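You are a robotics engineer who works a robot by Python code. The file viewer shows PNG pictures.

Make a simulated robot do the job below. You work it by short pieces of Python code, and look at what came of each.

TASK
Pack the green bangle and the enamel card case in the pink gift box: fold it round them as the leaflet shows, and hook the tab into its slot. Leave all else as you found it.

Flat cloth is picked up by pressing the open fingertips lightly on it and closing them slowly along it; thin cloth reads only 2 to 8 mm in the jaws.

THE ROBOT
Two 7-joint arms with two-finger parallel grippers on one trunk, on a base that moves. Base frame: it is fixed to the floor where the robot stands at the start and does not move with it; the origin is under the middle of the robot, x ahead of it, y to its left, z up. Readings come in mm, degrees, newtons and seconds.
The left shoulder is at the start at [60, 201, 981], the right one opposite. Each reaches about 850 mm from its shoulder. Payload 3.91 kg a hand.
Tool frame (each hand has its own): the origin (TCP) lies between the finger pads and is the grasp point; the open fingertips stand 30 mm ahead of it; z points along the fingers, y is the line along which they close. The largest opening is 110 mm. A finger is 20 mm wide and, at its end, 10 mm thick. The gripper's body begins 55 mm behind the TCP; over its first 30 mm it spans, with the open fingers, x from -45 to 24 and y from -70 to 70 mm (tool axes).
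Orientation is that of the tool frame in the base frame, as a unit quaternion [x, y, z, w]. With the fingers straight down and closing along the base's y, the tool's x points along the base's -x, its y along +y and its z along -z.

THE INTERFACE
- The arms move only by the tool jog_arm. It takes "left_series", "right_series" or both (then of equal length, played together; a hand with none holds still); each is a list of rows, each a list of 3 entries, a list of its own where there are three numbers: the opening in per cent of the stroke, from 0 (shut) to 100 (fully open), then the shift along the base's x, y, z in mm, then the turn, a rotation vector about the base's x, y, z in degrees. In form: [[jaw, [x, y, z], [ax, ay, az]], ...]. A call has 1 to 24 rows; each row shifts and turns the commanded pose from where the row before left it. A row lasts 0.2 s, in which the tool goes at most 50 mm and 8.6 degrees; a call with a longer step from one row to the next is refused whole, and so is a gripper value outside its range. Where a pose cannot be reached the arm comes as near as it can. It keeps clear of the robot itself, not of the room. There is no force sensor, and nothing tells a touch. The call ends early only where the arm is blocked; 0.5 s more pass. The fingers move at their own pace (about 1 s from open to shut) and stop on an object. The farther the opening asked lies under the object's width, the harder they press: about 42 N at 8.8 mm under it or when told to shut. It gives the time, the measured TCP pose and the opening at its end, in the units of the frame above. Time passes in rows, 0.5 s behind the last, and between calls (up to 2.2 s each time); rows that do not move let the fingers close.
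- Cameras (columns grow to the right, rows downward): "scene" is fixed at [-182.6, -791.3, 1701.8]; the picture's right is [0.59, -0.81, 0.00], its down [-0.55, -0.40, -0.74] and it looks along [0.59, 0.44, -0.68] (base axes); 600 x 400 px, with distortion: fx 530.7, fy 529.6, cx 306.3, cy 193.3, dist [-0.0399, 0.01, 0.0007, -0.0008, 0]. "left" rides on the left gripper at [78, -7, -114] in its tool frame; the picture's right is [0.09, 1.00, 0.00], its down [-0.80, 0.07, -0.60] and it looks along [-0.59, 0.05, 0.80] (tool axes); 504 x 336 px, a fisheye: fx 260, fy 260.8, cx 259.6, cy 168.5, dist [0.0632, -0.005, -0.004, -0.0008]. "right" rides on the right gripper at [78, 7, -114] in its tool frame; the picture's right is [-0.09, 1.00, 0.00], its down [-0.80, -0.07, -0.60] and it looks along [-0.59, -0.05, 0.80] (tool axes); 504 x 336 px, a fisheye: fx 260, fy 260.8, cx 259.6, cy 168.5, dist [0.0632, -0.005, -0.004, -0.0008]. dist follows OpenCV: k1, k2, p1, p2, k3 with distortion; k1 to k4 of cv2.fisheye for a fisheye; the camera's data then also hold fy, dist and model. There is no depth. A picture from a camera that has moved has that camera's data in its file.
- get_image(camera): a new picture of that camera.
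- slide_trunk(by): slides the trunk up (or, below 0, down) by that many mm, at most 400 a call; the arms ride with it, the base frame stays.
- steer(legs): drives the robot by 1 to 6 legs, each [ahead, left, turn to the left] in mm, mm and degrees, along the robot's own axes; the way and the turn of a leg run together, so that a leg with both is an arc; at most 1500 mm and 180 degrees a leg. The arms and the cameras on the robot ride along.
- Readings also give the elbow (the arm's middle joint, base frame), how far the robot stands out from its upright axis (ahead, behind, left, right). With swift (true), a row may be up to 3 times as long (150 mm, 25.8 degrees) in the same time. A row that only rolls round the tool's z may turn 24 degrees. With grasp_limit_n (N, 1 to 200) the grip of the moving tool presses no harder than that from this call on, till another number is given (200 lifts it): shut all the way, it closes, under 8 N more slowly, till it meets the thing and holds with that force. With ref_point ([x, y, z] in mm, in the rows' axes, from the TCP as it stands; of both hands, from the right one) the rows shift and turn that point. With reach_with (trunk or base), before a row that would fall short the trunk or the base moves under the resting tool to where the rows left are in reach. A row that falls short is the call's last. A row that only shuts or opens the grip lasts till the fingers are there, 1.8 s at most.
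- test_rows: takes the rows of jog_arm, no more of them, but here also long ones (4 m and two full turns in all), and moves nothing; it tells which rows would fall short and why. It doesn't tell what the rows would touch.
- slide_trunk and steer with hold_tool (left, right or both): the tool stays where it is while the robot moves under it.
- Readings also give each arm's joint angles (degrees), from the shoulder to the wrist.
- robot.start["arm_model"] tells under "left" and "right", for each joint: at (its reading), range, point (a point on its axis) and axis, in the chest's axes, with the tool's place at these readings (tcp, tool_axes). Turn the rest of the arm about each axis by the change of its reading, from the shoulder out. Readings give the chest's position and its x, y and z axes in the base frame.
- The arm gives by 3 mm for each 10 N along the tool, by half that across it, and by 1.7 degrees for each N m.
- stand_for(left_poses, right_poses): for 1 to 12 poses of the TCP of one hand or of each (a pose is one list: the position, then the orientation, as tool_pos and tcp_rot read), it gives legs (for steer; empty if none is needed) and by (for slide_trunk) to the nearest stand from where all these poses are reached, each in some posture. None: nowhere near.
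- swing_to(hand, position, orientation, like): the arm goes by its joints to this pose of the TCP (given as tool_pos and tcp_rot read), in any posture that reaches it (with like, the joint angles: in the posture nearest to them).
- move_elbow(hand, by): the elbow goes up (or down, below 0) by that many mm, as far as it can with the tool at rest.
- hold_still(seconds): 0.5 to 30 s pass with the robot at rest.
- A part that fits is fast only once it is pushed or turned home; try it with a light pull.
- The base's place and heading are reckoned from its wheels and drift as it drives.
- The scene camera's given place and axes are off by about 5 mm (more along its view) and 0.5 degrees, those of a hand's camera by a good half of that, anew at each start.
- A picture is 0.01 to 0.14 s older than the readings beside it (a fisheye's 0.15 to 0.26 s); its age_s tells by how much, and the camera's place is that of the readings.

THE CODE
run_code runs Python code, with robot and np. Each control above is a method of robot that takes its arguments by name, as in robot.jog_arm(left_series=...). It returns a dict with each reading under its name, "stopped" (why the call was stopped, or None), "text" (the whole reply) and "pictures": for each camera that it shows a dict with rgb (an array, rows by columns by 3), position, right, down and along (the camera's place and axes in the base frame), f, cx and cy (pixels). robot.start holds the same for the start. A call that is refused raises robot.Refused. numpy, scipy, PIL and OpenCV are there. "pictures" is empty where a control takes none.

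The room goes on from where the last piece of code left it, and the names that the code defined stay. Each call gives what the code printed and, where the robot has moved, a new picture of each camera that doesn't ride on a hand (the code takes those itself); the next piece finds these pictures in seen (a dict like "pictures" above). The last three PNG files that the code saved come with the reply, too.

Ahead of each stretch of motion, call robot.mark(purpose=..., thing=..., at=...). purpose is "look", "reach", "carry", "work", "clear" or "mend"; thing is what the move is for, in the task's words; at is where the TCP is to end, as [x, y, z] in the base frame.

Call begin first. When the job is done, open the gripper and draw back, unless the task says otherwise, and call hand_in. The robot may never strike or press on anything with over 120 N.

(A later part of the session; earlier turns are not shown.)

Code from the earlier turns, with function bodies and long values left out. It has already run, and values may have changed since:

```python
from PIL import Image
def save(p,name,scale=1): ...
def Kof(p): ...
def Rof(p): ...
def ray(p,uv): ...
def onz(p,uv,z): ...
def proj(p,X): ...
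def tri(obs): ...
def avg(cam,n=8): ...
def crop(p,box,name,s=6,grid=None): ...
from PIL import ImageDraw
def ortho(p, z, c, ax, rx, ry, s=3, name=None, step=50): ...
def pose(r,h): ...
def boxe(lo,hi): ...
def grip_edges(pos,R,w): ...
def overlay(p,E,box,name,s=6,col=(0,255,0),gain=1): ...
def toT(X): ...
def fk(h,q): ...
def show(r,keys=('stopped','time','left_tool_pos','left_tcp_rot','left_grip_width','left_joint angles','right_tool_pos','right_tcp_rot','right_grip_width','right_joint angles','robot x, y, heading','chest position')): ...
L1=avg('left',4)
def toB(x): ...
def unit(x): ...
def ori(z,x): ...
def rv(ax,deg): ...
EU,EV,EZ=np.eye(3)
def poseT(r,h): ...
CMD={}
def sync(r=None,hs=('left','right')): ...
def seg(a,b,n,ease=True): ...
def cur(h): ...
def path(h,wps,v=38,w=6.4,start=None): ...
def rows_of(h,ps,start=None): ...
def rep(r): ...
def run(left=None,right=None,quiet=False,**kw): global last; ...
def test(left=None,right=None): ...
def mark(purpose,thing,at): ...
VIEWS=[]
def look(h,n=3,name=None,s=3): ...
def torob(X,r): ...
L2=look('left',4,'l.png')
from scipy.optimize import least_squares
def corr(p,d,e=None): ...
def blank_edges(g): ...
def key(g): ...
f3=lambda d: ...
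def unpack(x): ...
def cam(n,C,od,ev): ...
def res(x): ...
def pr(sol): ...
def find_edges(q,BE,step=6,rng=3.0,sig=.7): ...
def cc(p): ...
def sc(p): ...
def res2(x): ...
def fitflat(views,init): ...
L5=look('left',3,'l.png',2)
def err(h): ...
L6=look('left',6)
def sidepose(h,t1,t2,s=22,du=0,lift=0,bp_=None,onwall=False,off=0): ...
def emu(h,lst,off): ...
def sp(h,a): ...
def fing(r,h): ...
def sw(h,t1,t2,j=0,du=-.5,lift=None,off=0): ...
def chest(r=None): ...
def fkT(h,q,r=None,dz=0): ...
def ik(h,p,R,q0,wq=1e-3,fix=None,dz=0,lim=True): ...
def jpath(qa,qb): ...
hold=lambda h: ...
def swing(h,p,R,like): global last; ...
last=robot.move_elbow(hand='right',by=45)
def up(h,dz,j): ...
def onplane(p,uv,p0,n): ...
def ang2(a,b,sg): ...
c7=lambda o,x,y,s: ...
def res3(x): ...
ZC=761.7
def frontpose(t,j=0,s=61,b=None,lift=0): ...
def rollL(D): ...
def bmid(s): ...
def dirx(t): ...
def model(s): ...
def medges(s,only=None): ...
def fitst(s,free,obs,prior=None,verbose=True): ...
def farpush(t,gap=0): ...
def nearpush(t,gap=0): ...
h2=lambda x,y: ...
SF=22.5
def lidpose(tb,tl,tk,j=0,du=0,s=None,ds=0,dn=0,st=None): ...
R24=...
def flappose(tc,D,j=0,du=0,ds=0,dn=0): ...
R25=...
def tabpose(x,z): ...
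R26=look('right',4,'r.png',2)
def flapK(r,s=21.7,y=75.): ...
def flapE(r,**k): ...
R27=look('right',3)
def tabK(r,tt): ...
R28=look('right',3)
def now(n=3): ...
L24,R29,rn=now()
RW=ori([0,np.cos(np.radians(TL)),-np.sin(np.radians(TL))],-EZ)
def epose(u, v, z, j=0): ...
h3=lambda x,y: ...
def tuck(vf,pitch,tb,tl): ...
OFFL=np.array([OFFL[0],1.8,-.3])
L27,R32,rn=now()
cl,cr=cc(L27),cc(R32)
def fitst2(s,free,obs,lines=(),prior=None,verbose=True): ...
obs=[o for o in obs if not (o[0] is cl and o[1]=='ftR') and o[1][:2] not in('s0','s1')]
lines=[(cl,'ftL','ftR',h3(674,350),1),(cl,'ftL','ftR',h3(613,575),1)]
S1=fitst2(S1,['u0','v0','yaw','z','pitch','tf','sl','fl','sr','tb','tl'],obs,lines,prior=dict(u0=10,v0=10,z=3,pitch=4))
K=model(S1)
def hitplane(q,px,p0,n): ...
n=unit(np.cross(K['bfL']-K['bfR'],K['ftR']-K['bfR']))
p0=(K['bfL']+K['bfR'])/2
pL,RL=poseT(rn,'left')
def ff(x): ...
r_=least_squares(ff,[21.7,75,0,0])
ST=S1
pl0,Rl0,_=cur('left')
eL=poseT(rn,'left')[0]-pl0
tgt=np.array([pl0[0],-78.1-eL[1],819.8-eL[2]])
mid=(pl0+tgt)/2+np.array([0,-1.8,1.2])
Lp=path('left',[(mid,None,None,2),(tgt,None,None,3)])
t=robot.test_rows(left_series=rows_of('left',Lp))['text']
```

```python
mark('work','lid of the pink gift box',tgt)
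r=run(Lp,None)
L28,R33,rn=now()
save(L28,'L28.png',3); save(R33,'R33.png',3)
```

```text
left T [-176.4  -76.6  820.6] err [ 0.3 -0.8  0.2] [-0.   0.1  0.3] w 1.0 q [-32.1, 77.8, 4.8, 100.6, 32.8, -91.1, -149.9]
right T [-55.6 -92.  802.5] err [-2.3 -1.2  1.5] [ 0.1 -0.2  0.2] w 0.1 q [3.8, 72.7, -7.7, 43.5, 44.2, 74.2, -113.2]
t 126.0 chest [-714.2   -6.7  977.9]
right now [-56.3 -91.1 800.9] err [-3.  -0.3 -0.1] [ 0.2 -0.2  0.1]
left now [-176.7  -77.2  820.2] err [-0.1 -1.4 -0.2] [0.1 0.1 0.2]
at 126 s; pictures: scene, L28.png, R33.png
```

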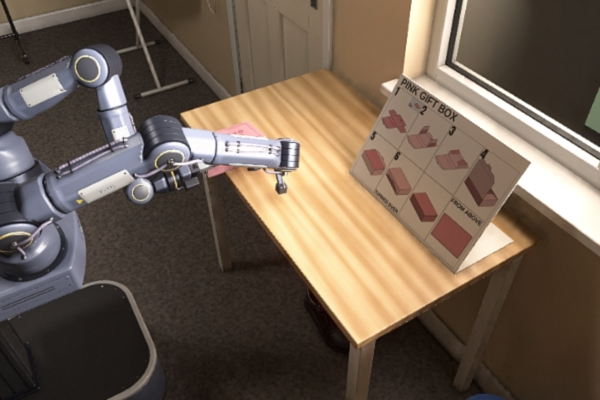

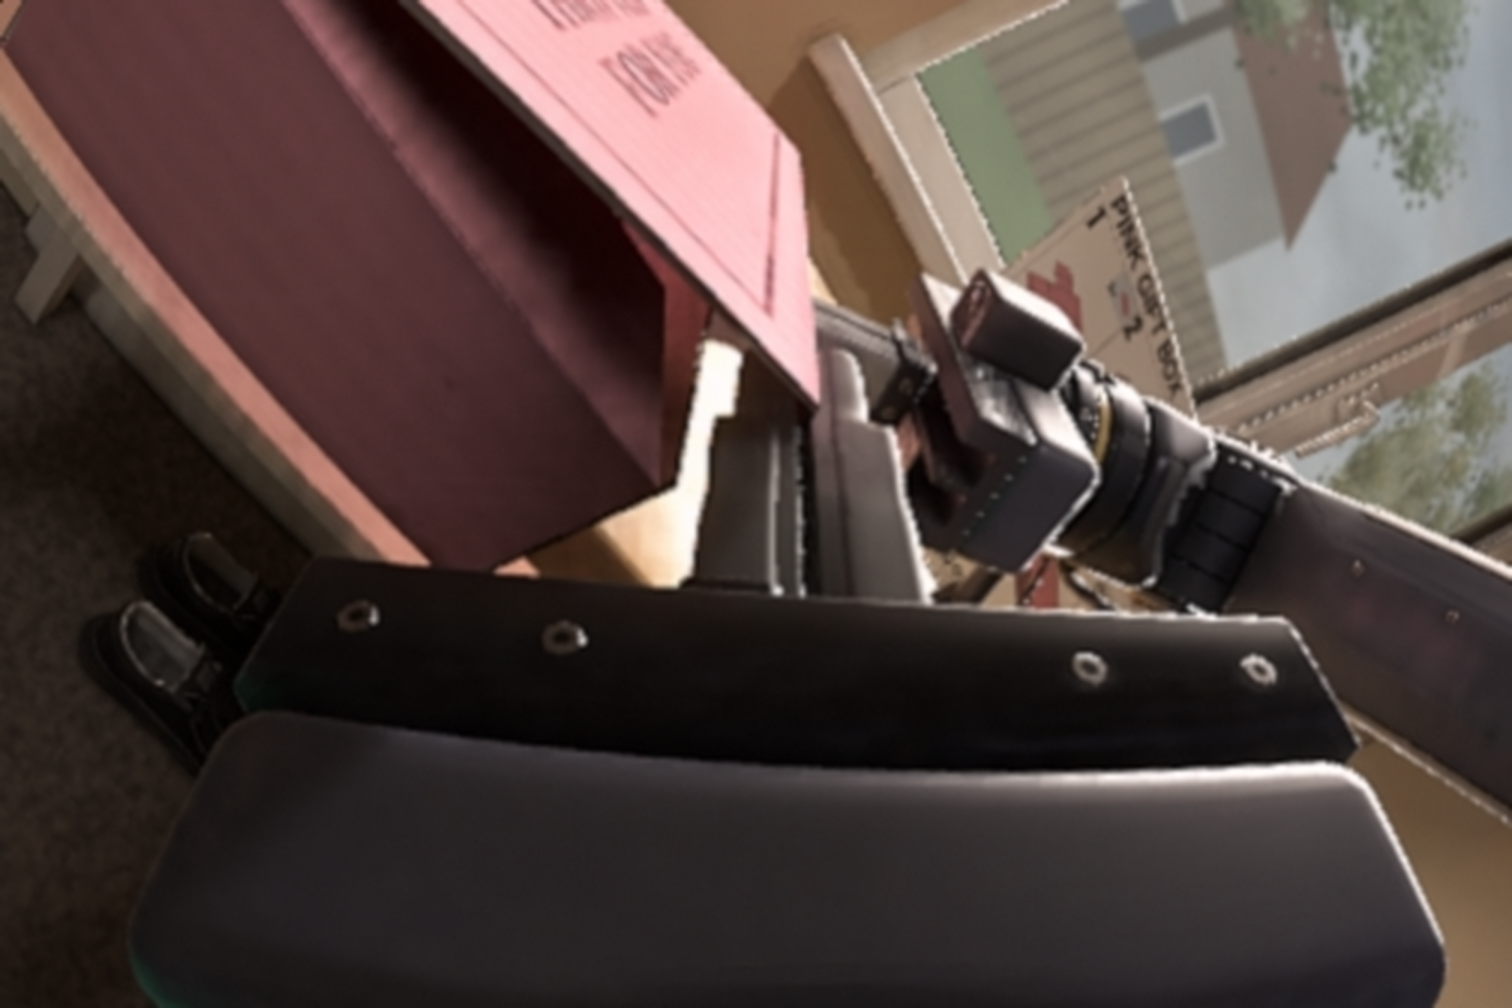

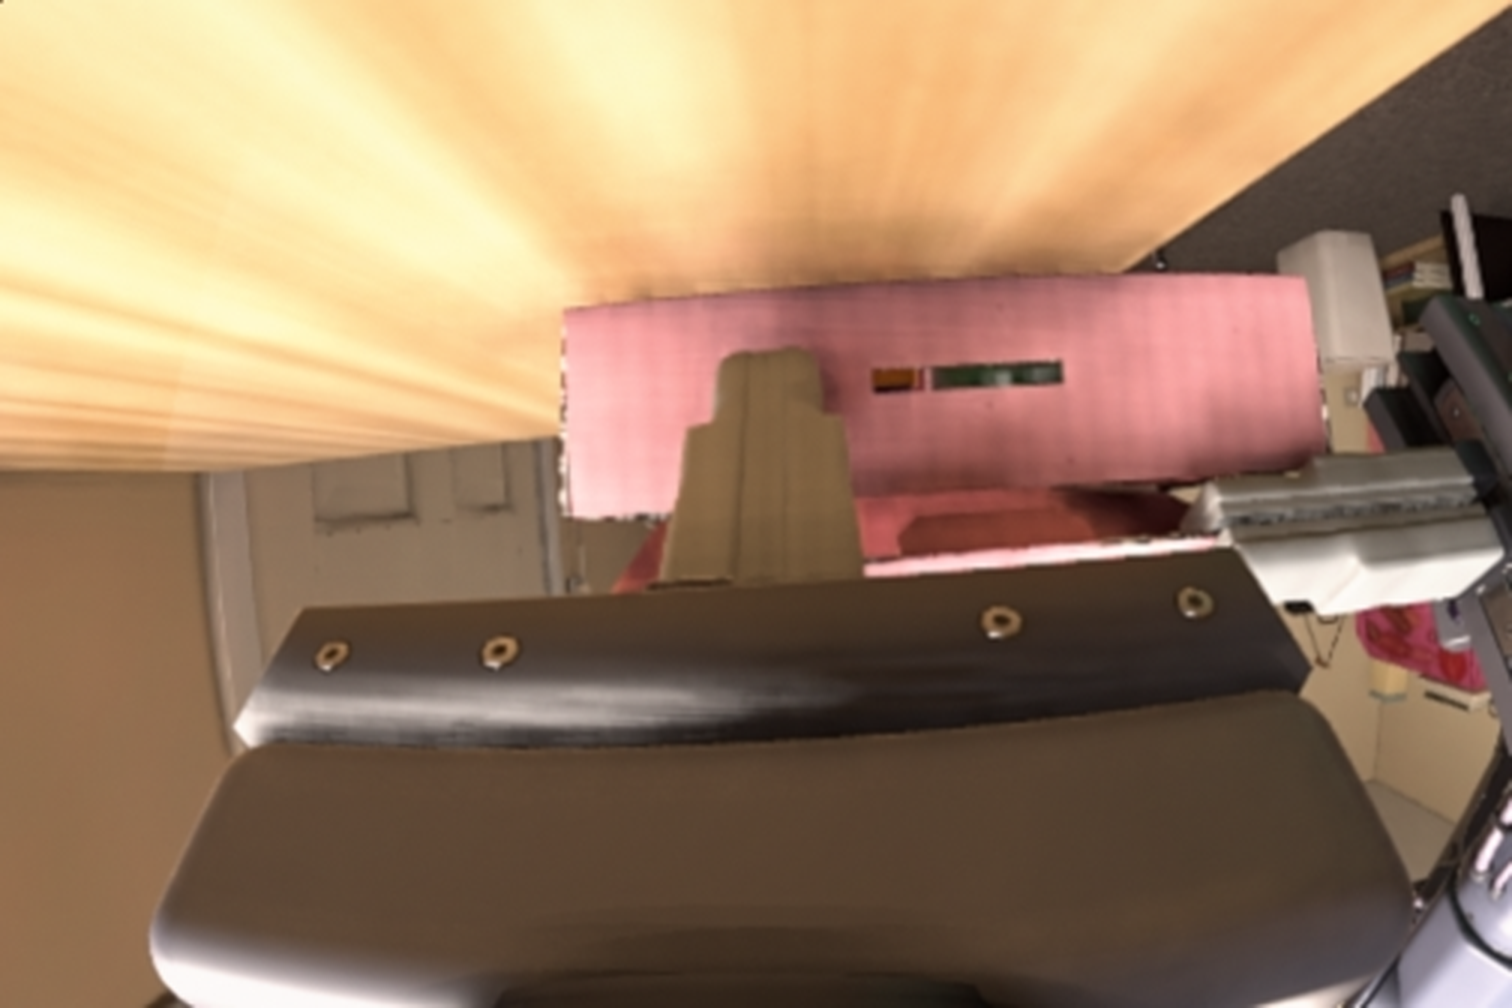

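```python
cl,cr=cc(L28),cc(R33)
R33b=avg('right',10); R33b['h']='right'; cr['rgb']=R33b['rgb']
L28b=avg('left',10); cl['rgb']=L28b['rgb']
overlay(cr,[],(280,140,480,215),'o1.png',7,gain=1.5)
overlay(cr,flapE(rn,s=23.3)+fing(rn,'left')+medges(dict(ST,sl=89,sr=89,tb=87,tl=82),lambda a,b:a[:2] in('ft','bf') and b[:2] in ('ft','bf')),(280,140,480,215),'o2.png',7,gain=1.5)
overlay(cl,[],(195,70,305,205),'o3.png',8,gain=2.0)
```

```text
at 126 s; pictures: o1.png, o2.png, o3.png
```

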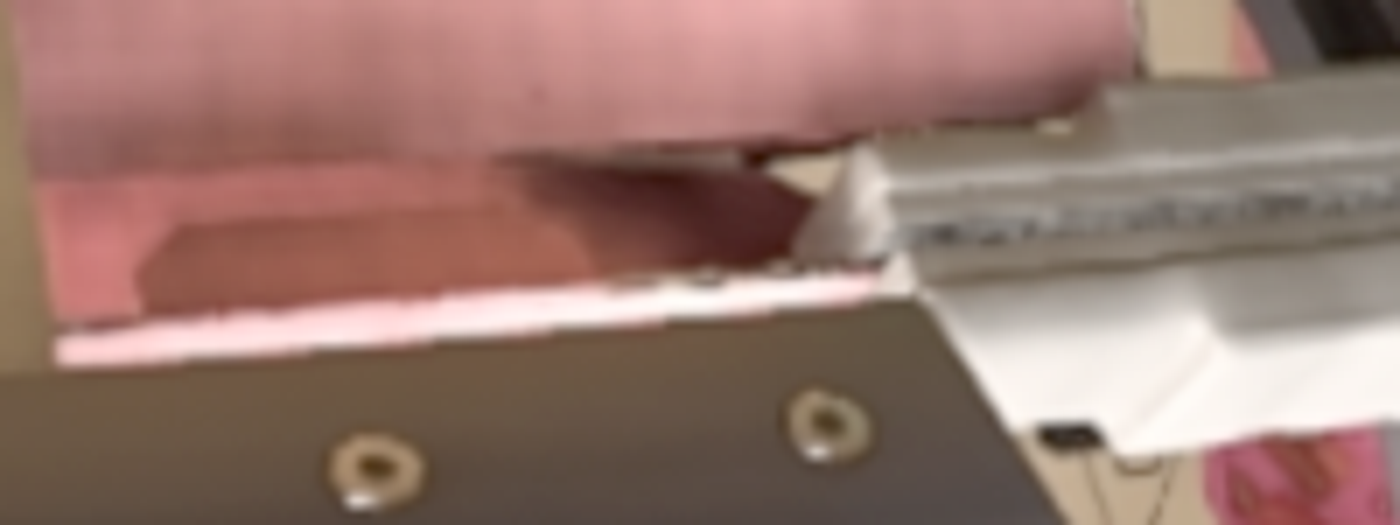

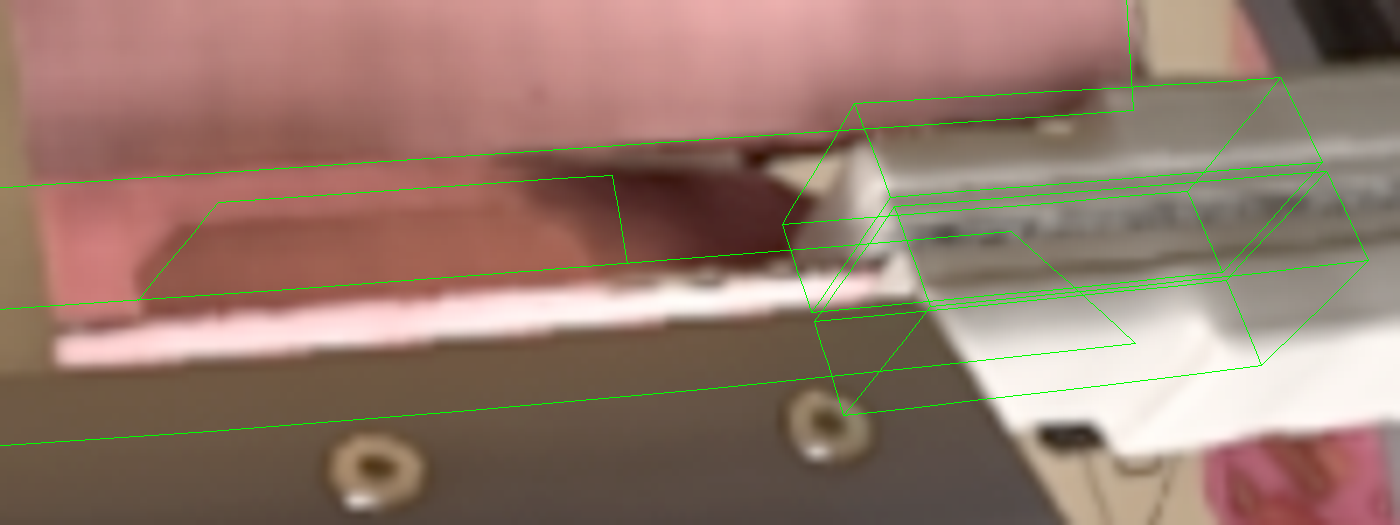

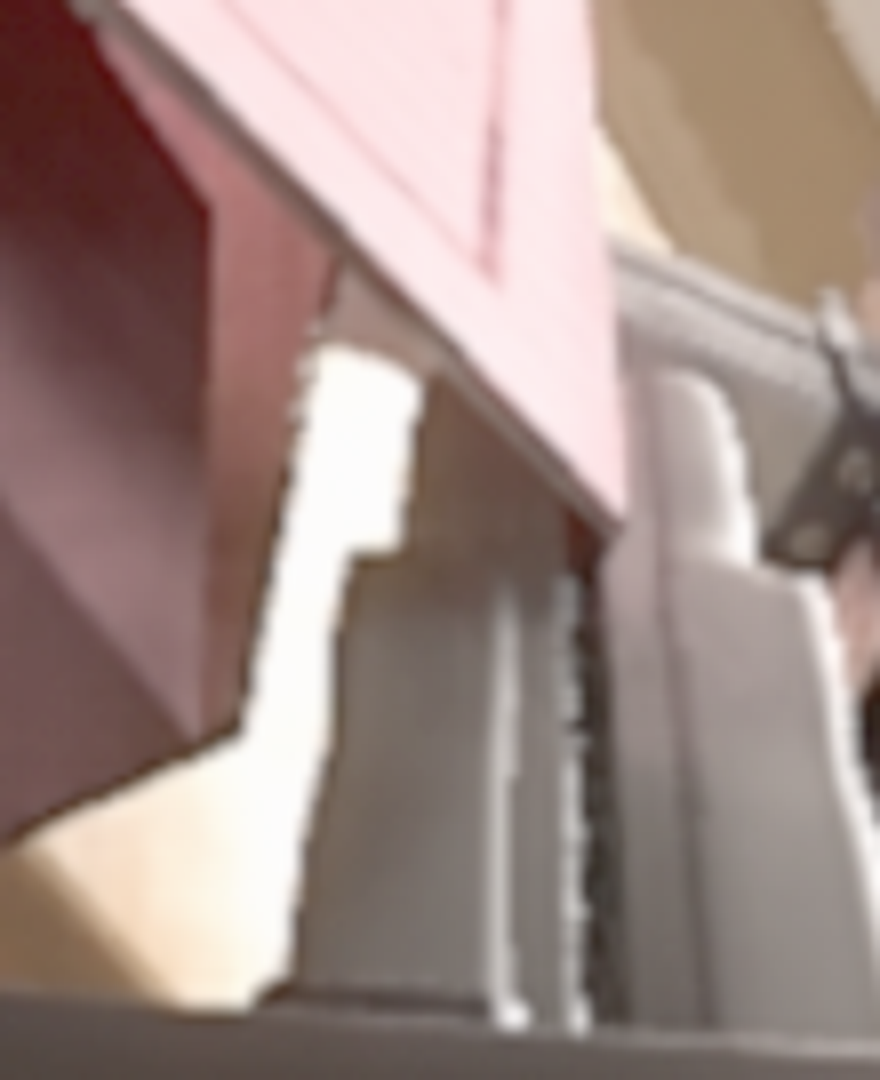

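```python
print(len(VIEWS))
names={id(v):k for k,v in globals().items() if isinstance(v,dict) and 'rgb' in v}
th=[]
for i,v in enumerate(VIEWS):
    im=Image.fromarray(v['rgb']).resize((252,168)); ImageDraw.Draw(im).text((3,3),f"{i} {names.get(id(v),'')}",fill=(0,255,0)); th.append(im)
for k in range(0,len(th),36):
    sub=th[k:k+36]; W=Image.new('RGB',(252*6,168*6))
    for i,im in enumerate(sub): W.paste(im,(252*(i%6),168*(i//6)))
    W.save(f'th{k//36}.png')
```

```text
59
at 126 s; pictures: th0.png, th1.png
```

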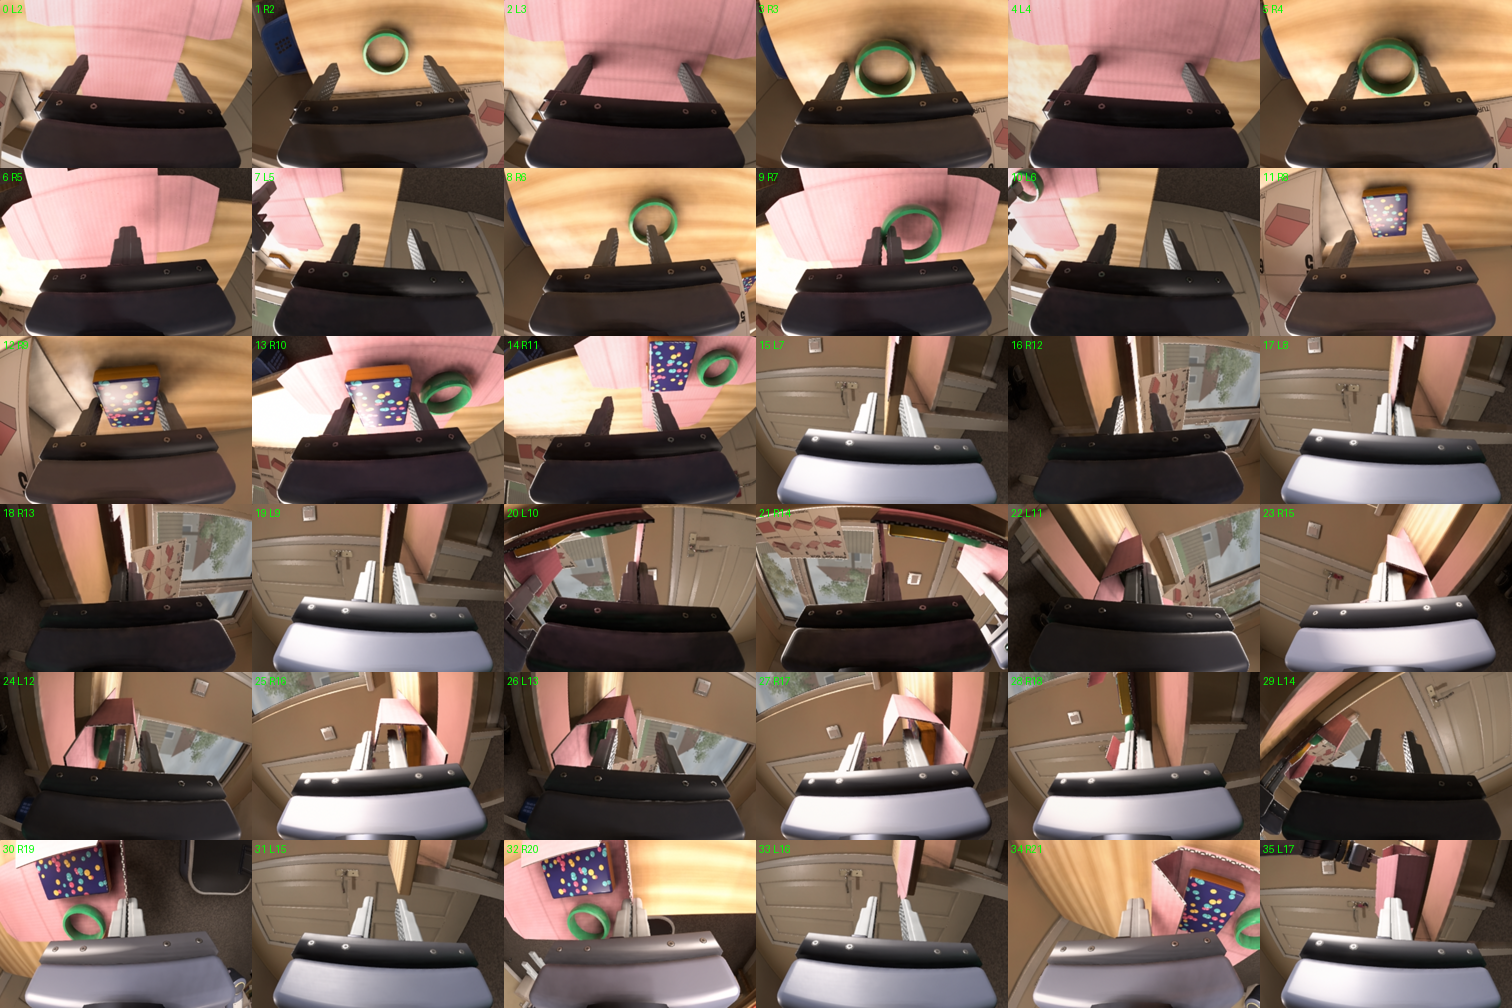

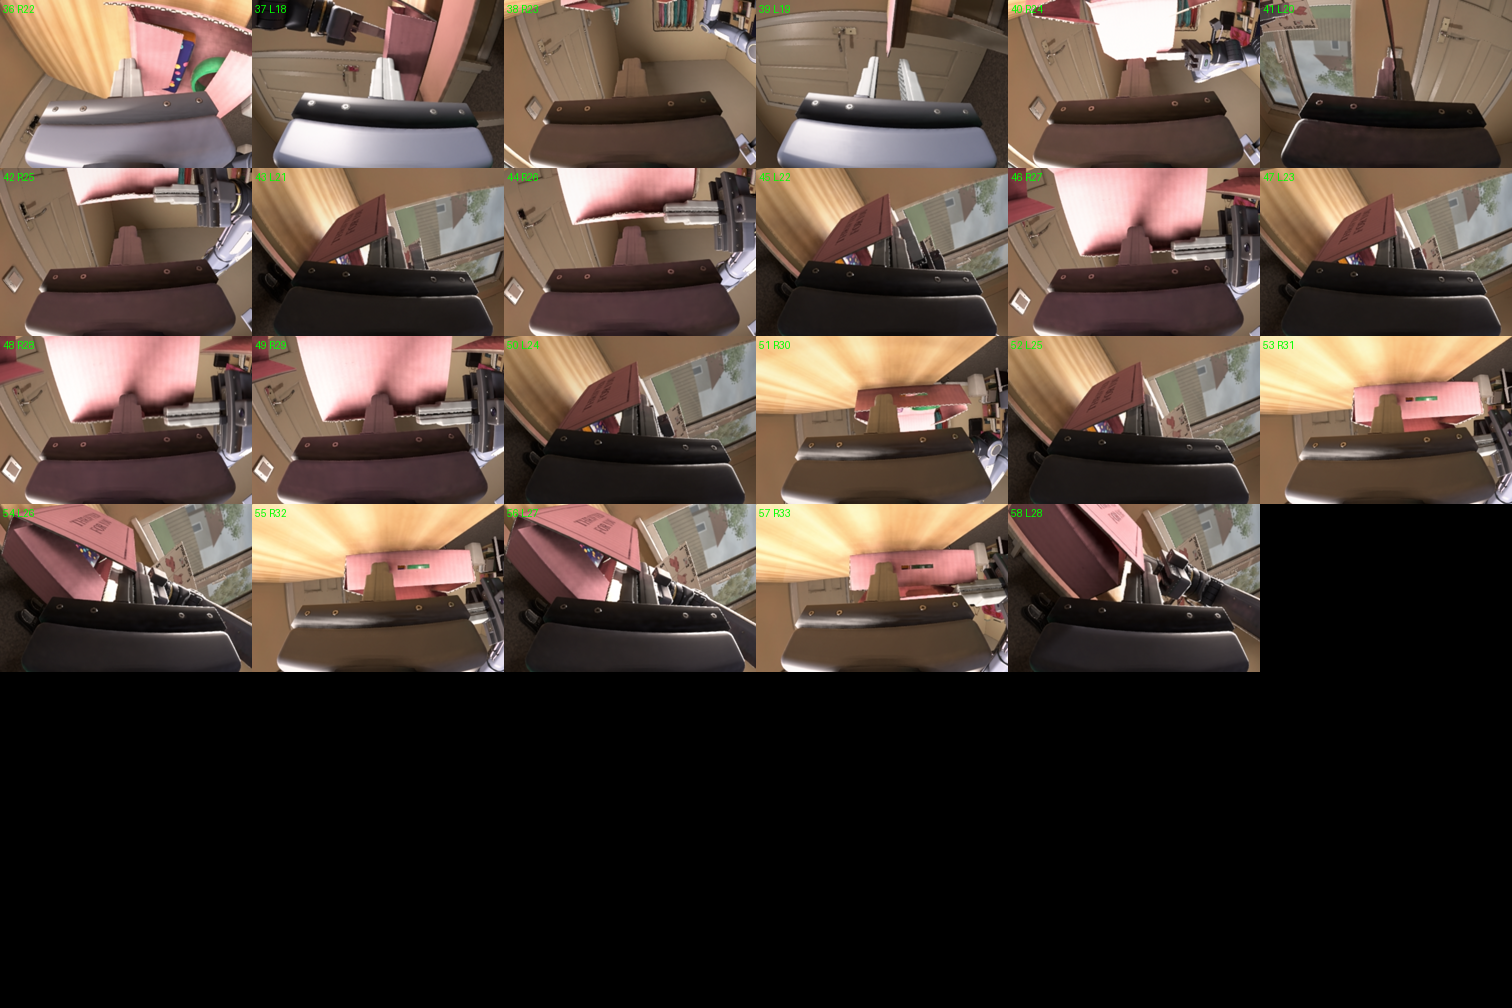

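```python
def tile(items,name,cols=2):
    ims=[overlay(p,E,box,None,s,gain=g) for p,E,box,s,g in items]
    w=max(i.width for i in ims); h=max(i.height for i in ims); W=Image.new('RGB',(w*cols,h*((len(ims)+cols-1)//cols)))
    for k,i in enumerate(ims): W.paste(i,(w*(k%cols),h*(k//cols)))
    W.save(name)
tile([(L2,[],(130,0,390,110),3,1),(L5,[],(0,60,200,200),3,1),(R24,[],(160,60,420,170),3,.5),(R25,[],(120,10,380,120),3,1)],'t1.png')
tile([(R26,[],(200,60,330,130),6,1),(R27,[],(200,100,330,190),5,1),(R28,[],(200,100,330,190),5,1),(R29,[],(200,100,330,190),5,1)],'t2.png')
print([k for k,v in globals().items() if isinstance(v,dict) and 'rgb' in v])
```

```text
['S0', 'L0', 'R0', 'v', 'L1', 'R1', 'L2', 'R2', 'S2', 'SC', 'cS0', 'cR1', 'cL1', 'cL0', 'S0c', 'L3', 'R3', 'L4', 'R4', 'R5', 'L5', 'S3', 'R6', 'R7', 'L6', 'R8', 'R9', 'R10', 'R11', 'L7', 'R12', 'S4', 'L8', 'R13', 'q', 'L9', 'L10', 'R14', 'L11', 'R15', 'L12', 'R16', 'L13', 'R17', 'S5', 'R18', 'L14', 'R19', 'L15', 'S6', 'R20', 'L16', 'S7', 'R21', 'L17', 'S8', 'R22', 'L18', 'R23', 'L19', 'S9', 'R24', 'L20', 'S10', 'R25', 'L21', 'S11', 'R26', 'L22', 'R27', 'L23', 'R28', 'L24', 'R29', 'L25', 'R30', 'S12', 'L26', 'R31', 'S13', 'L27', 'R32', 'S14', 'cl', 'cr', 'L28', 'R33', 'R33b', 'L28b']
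at 126 s; pictures: t1.png, t2.png
```

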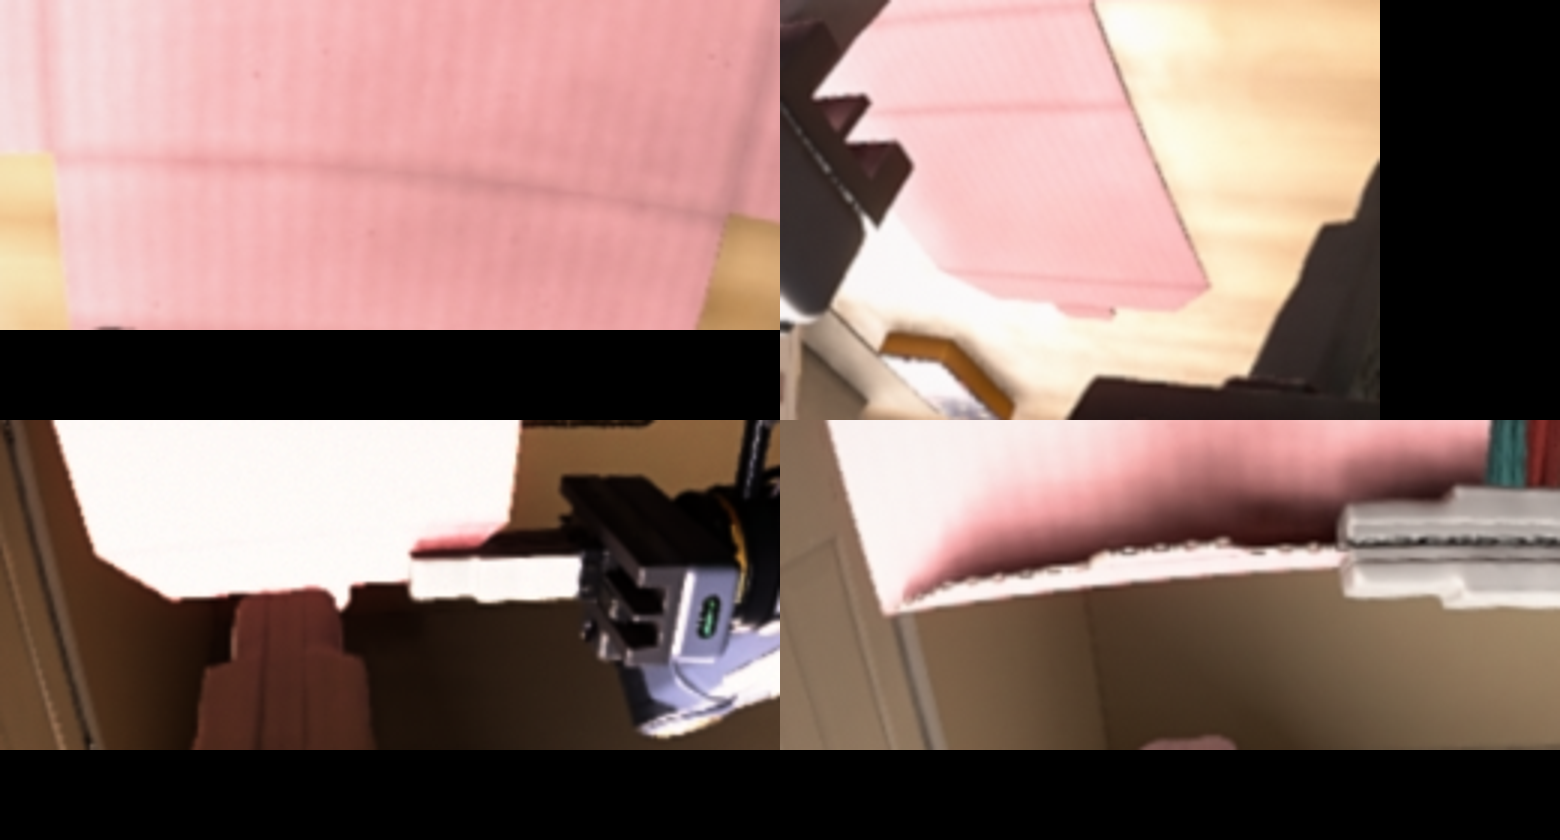

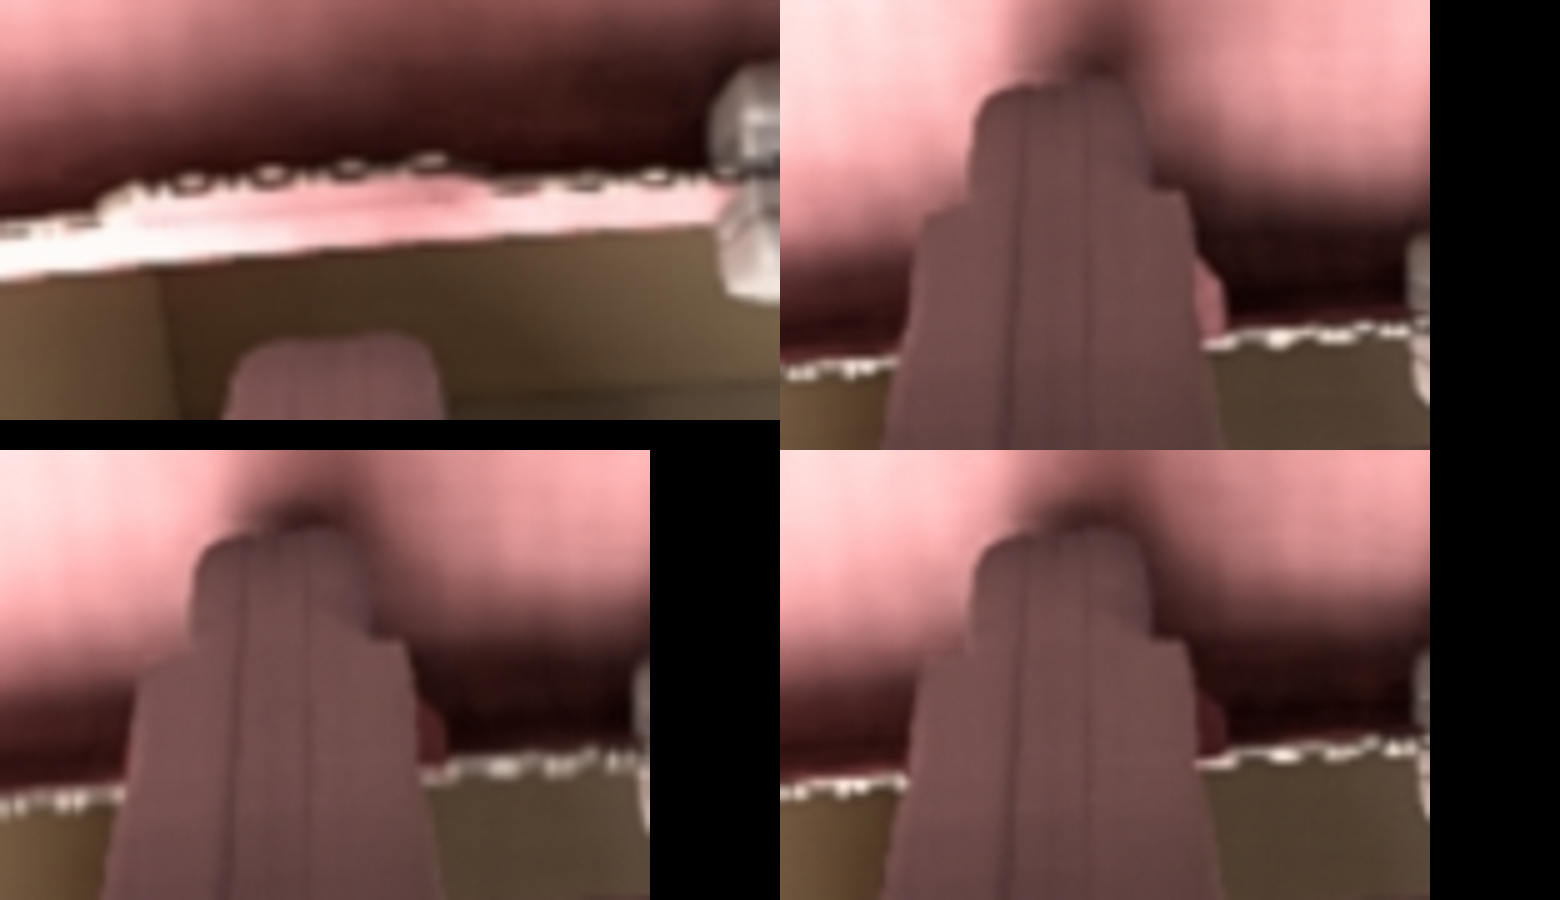

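```python
R33c=avg('right',24); cr['rgb']=R33c['rgb']
a=cr['rgb'][155:195,290:375].astype(float); lo,hi=np.array([50,15,10]),np.array([190,100,95])
im=Image.fromarray(np.clip((a-lo)/(hi-lo)*255,0,255).astype(np.uint8)).resize((85*16,40*16),Image.BICUBIC); im.save('tab.png')
print(toT(cr['position']), proj(cr,[toB(toT(cr['position'])+1000*EV)]))
tile([(R24,[],(215,130,300,185),9,.6),(L5,[],(60,75,160,120),8,1),(L6,[],(60,75,160,120),8,1),(L1,[],(0,0,504,336),1,1)],'t1.png')
tile([(L5,[],(70,145,130,175),12,1),(R24,[],(215,100,300,135),9,.6)],'t2.png',1)
```

```text
[[ -64.13354623 -232.75030285  804.1909523 ]] [[270.74819296 160.31843819]]
at 126 s; pictures: tab.png, t1.png, t2.png
```

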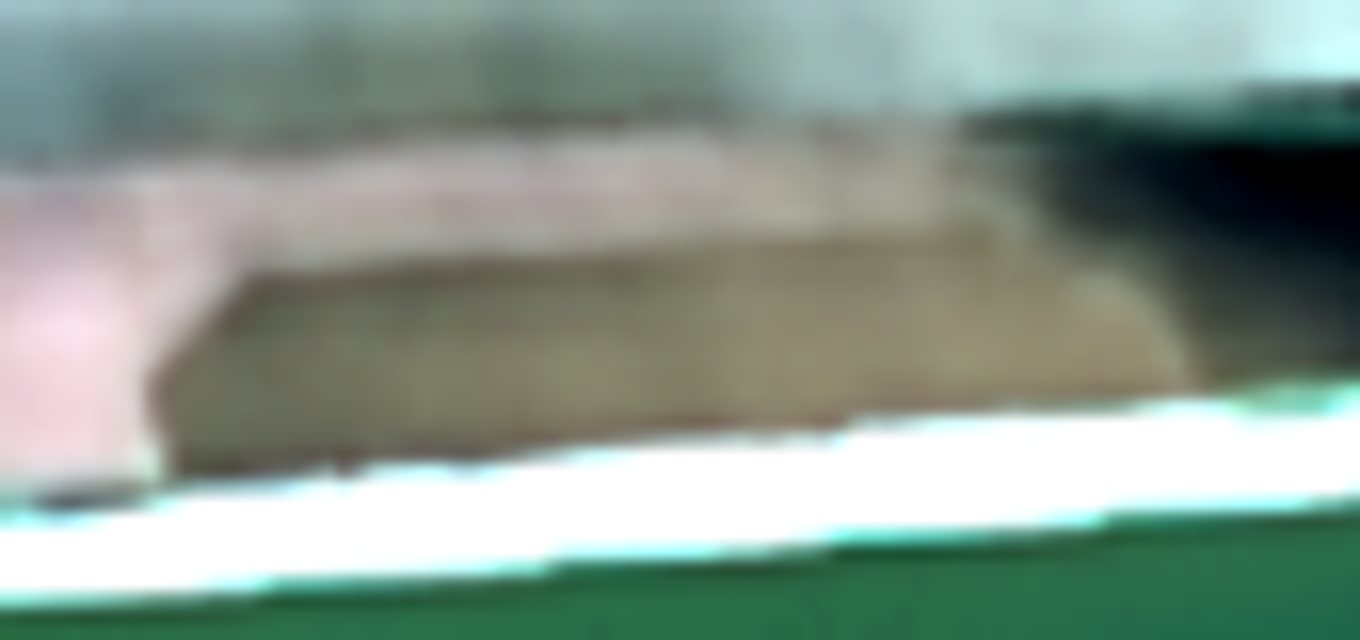

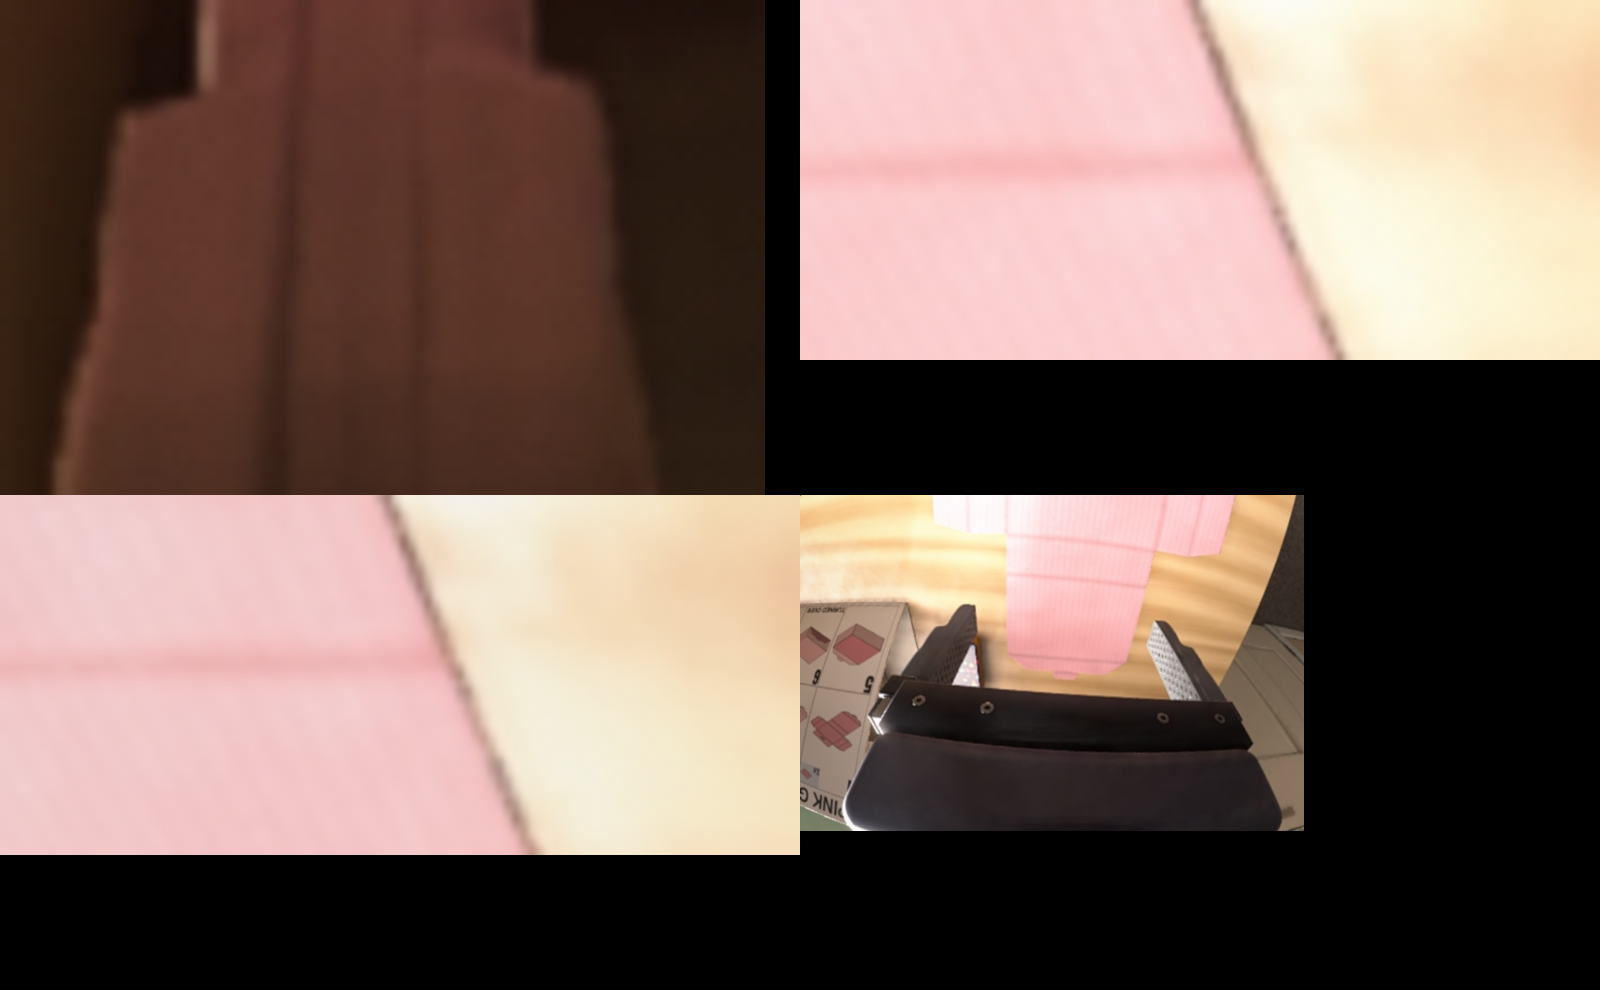

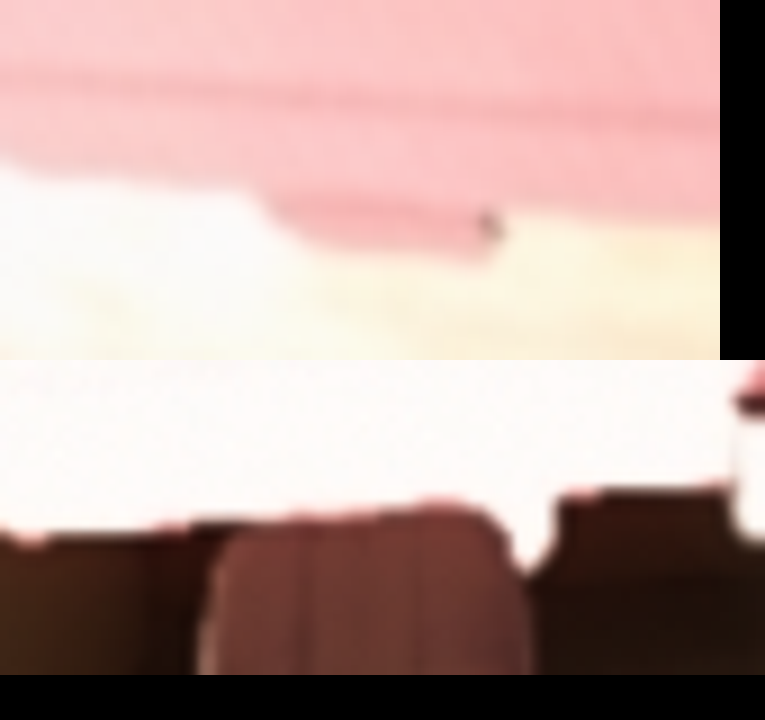

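```python
o_=(290,155)
P_=dict(rf=(172,478),sf=(148,385),tf=(245,275),tn=(1005,228),sn=(1150,310),rn=(1195,398))
P_={k:c7(o_,*v,16) for k,v in P_.items()}
def tabpts(x):
    u,v,z,ang,L,w0,w1,w2,f=x; d=np.array([0,np.cos(np.radians(ang)),np.sin(np.radians(ang))]); p=np.array([u,v,z]); e=unit([1,-.008,0])
    return dict(rf=p+w0*e,rn=p-w0*e,sf=p+f*L*d+w1*e,sn=p+f*L*d-w1*e,tf=p+L*d+w2*e,tn=p+L*d-w2*e)
for sL in (1.,10.):
    def ft(x):
        T=tabpts(x); return np.r_[np.concatenate([(proj(cr,[toB(T[k])])[0]-P_[k])/.5 for k in T]),(x[1]+79.5)/1.5,(x[4]-14.3)/sL]
    r_=least_squares(ft,[-101,-79.5,819,330,14.3,20,20,16,.5]); print(r_.x.round(2),r_.fun.round(1),np.sqrt(np.diag(np.linalg.inv(r_.jac.T@r_.jac))).round(1))
# wall top edge in same picture, on plane v=-61.7
for px in [(400,145),(800,122)]: print(hitplane(cr,c7(o_,*px,16),np.array([-100,-61.7,800.]),EV).round(1))
for px in [(245,275),(1005,228)]: print([hitplane(cr,c7(o_,*px,16),np.array([-100,v,800.]),EV).round(1) for v in (-66,-72)])
print({k:v.round(1) for k,v in flapK(rn,s=23.3).items()})
```

```text
[-100.67  -79.27  819.56  329.83   13.13   19.9    20.08   15.69    0.48] [ 0.5  0.   0.6  0.2  0.3 -0.2  0.3 -0.1 -0.8  0.5 -1.  -0.4  0.2 -1.2] [0.4 1.5 0.3 2.6 0.8 0.3 0.3 0.3 0. ]
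[-100.41  -79.5   819.51  324.53   11.43   19.85   19.94   15.49    0.48] [-0.1 -0.  -0.1  0.1  0.3 -0.1  0.3 -0.1 -0.1  0.5 -0.2 -0.4  0.  -0.3] [0.4 1.5 0.3 4.6 1.1 0.3 0.3 0.3 0. ]
[-92.9 -61.7 808.3]
[-109.9  -61.7  808.5]
[array([-85.5, -66. , 812.9]), array([-84.8, -72. , 812.6])]
[array([-117.3,  -66. ,  813.2]), array([-115.3,  -72. ,  812.9])]
{'lL': array([-192.8,  -58.1,  833.6]), 'lR': array([-10.6, -58.4, 833.4]), 'tL': array([-162.6,  -79.8,  818.4]), 'tR': array([-40.8, -80. , 818.2]), 'tbL': array([-123.4,  -79.8,  818.3]), 'tbR': array([-80. , -79.9, 818.3]), 'ttL': array([-118. ,  -91.5,  810.1]), 'ttR': array([-85.6, -91.6, 810.1]), 'tb': array([-101.7,  -79.9,  818.3]), 'l': array([-101.7,  -58.3,  833.5])}
at 126 s; pictures: none, as the robot has not moved
```

```python
for nm in ['R24','R25','R26','R27','R28','R29']:
    r=globals()[nm]['r']; p,R=poseT(r,'right'); pl,Rl=poseT(r,'left')
    print(nm,p.round(1),R[:,2].round(2),R[:,0].round(2),r['right_joint angles'] if 'right_joint angles' in r else [k for k in r][:0],'| L',pl.round(1),'D',round(np.degrees(np.arctan2(-Rl[2,0],-Rl[1,0]))%360,1), r.get('left_joint angles'))
print([k for k in last])
# tab angle while it was being creased, from R29 (near edge)
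for nm,pts in (('R27',[(1225,338),(1222,292),(1198,255)]),('R29',[(1228,755),(1225,715),(1198,688)])):
    q=globals()[nm]; c=cc(q); r=q['r']; pl,Rl=poseT(r,'left'); tb_=flapK(r,s=23.3)['tb']
    for tt in (90,110,130,150):
        d=Rl@np.array([-np.cos(np.radians(tt)),-np.sin(np.radians(tt)),0])
        print(nm,tt,[((proj(c,[toB(tb_+l*d-w*Rl[:,2])])[0]-[200,100]+.5)*5).round() for l,w in ((0,20),(6.8,20),(14,15.6))])
    print([np.array(p)-[780,0 if nm=='R27' else 450] for p in pts])
```

```text
R24 [-101.4 -104.6  892.2] [ 0.  1. -0.] [ 0. -0. -1.] [15.9, 66.6, 6.7, 58.4, 61.1, 85.4, -125.8] | L [-176.4  100.   956.1] D 89.0 [13.5, 48.0, 35.5, 127.3, 10.7, -84.7, -46.1]
R25 [-102.3  -12.8  961.2] [ 0.01  1.   -0.  ] [ 0. -0. -1.] [6.0, 60.5, 9.0, 64.3, 65.7, 75.5, -121.8] | L [-176.1   79.7  924.3] D 205.0 [-18.5, 48.4, -0.3, 125.2, 17.9, -83.5, -136.8]
R26 [-101.3   39.2  939.4] [ 0.  1. -0.] [ 0. -0. -1.] [2.6, 65.2, 10.7, 62.8, 66.7, 70.7, -123.7] | L [-174.5   80.3  922.6] D 210.9 [-20.1, 48.8, -2.2, 125.2, 18.5, -83.6, -141.1]
R27 [-100.7   62.1  899.7] [ 0.  1. -0.] [ 0. -0. -1.] [1.4, 70.9, 10.1, 60.5, 68.0, 69.4, -127.2] | L [-175.9   78.8  923.4] D 211.0 [-20.2, 49.3, -2.4, 125.0, 18.6, -84.2, -141.3]
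R28 [-99.7  62.7 907.4] [ 0.  1. -0.] [ 0. -0. -1.] [1.2, 70.3, 10.2, 60.6, 67.9, 69.2, -126.6] | L [-175.9   78.3  923.4] D 211.0 [-20.2, 49.3, -2.4, 125.0, 18.4, -84.2, -141.2]
R29 [-99.7  62.7 907.4] [ 0.  1. -0.] [ 0. -0. -1.] [1.2, 70.3, 10.2, 60.6, 67.9, 69.2, -126.6] | L [-175.9   78.3  923.4] D 211.0 [-20.2, 49.3, -2.4, 125.0, 18.4, -84.2, -141.2]
['stopped', 'text', 'time', 'left_tool_pos', 'left_tcp_rot', 'left_grip_width', 'left_joint angles', 'left_elbow', 'right_tool_pos', 'right_tcp_rot', 'right_grip_width', 'right_joint angles', 'right_elbow', "left joints allow a turn about the tool's z of", 'trunk travel left (down, up)', 'robot x, y, heading', 'stands out', 'chest position', 'chest axes', 'pictures']
R27 90 [array([451., 341.]), array([447., 287.]), array([409., 232.])]
R27 110 [array([451., 341.]), array([446., 289.]), array([408., 238.])]
R27 130 [array([451., 341.]), array([446., 298.]), array([408., 256.])]
R27 150 [array([451., 341.]), array([446., 311.]), array([409., 283.])]
[array([445, 338]), array([442, 292]), array([418, 255])]
R29 90 [array([449., 313.]), array([446., 258.]), array([406., 202.])]
R29 110 [array([449., 313.]), array([445., 261.]), array([405., 209.])]
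R29 130 [array([449., 313.]), array([444., 269.]), array([405., 228.])]
R29 150 [array([449., 313.]), array([444., 283.]), array([406., 256.])]
[array([448, 305]), array([445, 265]), array([418, 238])]
at 126 s; pictures: none, as the robot has not moved
```

```python
SF=23.3; VF=-61.3
def lidseq(keys,n):
    keys=np.array(keys,float); t=np.linspace(0,len(keys)-1,n+1)[1:]
    S=np.c_[[np.interp(t,np.arange(len(keys)),keys[:,i]) for i in range(keys.shape[1])]].T
    return [flappose(tuck(VF,0,a,b)+OFFL,D) for a,b,D in S]
RH=ori(EV,-EZ)
def Rtilt(a): return rv(EU,-a)@RH
print(np.abs(Rtilt(35)-RW).max())
Lp=lidseq([(86.5,82.5,215),(76,71,208),(63,57,184),(52,46,148)],15)
pr=cur('right')[0]
Rp=hold('right')*2+path('right',[(pr+[-4,-22,12],Rtilt(31),0,2),((-72,-105,860),Rtilt(17),0,3),((-85.5,-45,903),RH,0,4),((-85.5,0,905),RH,0,3),((-85.5,30,907),RH,0,3)])
n=max(len(Lp),len(Rp)); Lp+=Lp[-1:]*(n-len(Lp)); Rp+=Rp[-1:]*(n-len(Rp))
for a,b in zip(Lp,Rp): print(a[0].round(1),b[0].round(1))
print(max(np.linalg.norm(r[2]) for r in rows_of('left',Lp)))
test(Lp,Rp)
```

```text
3.3306690738754696e-16
[-176.7  -71.1  830.4] [-53.3 -90.9 801. ]
[-176.7  -66.8  839.8] [-53.3 -90.9 801. ]
[-176.7  -61.7  848.8] [ -55.3 -101.9  807. ]
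[-176.7  -56.   857.5] [ -57.3 -112.9  813. ]
[-176.7  -49.7  865.7] [ -61.6 -110.6  826.7]
[-176.7  -41.5  876.4] [ -67.7 -107.3  846.3]
[-176.7  -32.4  886.3] [ -72. -105.  860.]
[-176.7  -22.4  895.5] [-74.7 -93.1 868.5]
[-176.7  -11.5  903.7] [-78.8 -75.  881.5]
[-176.7    0.1  911. ] [-82.8 -56.9 894.5]
[-176.7   10.2  917.5] [-85.5 -45.  903. ]
[-176.7   20.9  923.2] [-85.5 -31.9 903.6]
[-176.7   32.2  928.1] [-85.5 -13.1 904.4]
[-176.7   44.   932.2] [-85.5   0.  905. ]
[-176.7   56.3  935.3] [-85.5   8.7 905.6]
[-176.7   56.3  935.3] [-85.5  21.2 906.4]
[-176.7   56.3  935.3] [-85.5  30.  907. ]
7.200199511124675
every row is in reach
at 126 s; pictures: scene
```

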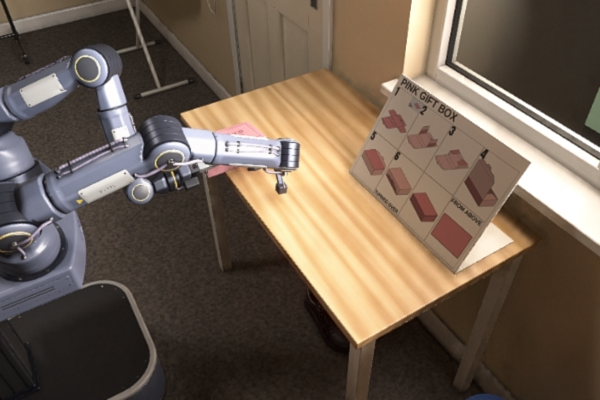

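```python
mark('mend','tab of the pink gift box',Rp[-1][0])
r=run(Lp,Rp)
L29,R34,rn=now(5)
save(L29,'L29.png',2); save(R34,'R34.png',3)
cl,cr=cc(L29),cc(R34)
def tabE(r,tt,s=23.3,dn=0.,L=13.6):
    p,R=poseT(r,'left'); tb_=flapK(r,s=s)['tb']+dn*R[:,1]; d=R@np.array([-np.cos(np.radians(tt)),-np.sin(np.radians(tt)),0])
    P=[tb_+l*d+w*R[:,2] for l,w in ((0,-60.9),(0,-20),(L*.48,-20),(L,-15.6),(L,15.6),(L*.48,20),(0,20),(0,60.9))]
    return [(toB(a),toB(b)) for a,b in zip(P,P[1:])]
overlay(cr,tabE(rn,112),(170,100,400,210),'o1.png',6)
```

```text
left T [-176.8   53.9  934.4] err [-0.1 -2.4 -0.9] [0.2 0.  0.1] w 1.0 q [-5.8, 51.3, 20.2, 123.4, 17.8, -88.2, -95.3]
right T [-88.7  31.2 906.1] err [-3.2  1.2 -0.9] [0.2 0.1 0.1] w 0.1 q [4.0, 70.7, 10.1, 57.3, 65.7, 72.9, -124.1]
t 129.8 chest [-714.    -6.1  976.3]
right now [-88.8  31.4 906.6] err [-3.3  1.4 -0.4] [ 0.1  0.  -0.2]
left now [-175.9   54.4  935.9] err [ 0.7 -1.9  0.6] [ 0.3 -0.   0.1]
at 130 s; pictures: scene, L29.png, R34.png, o1.png
```

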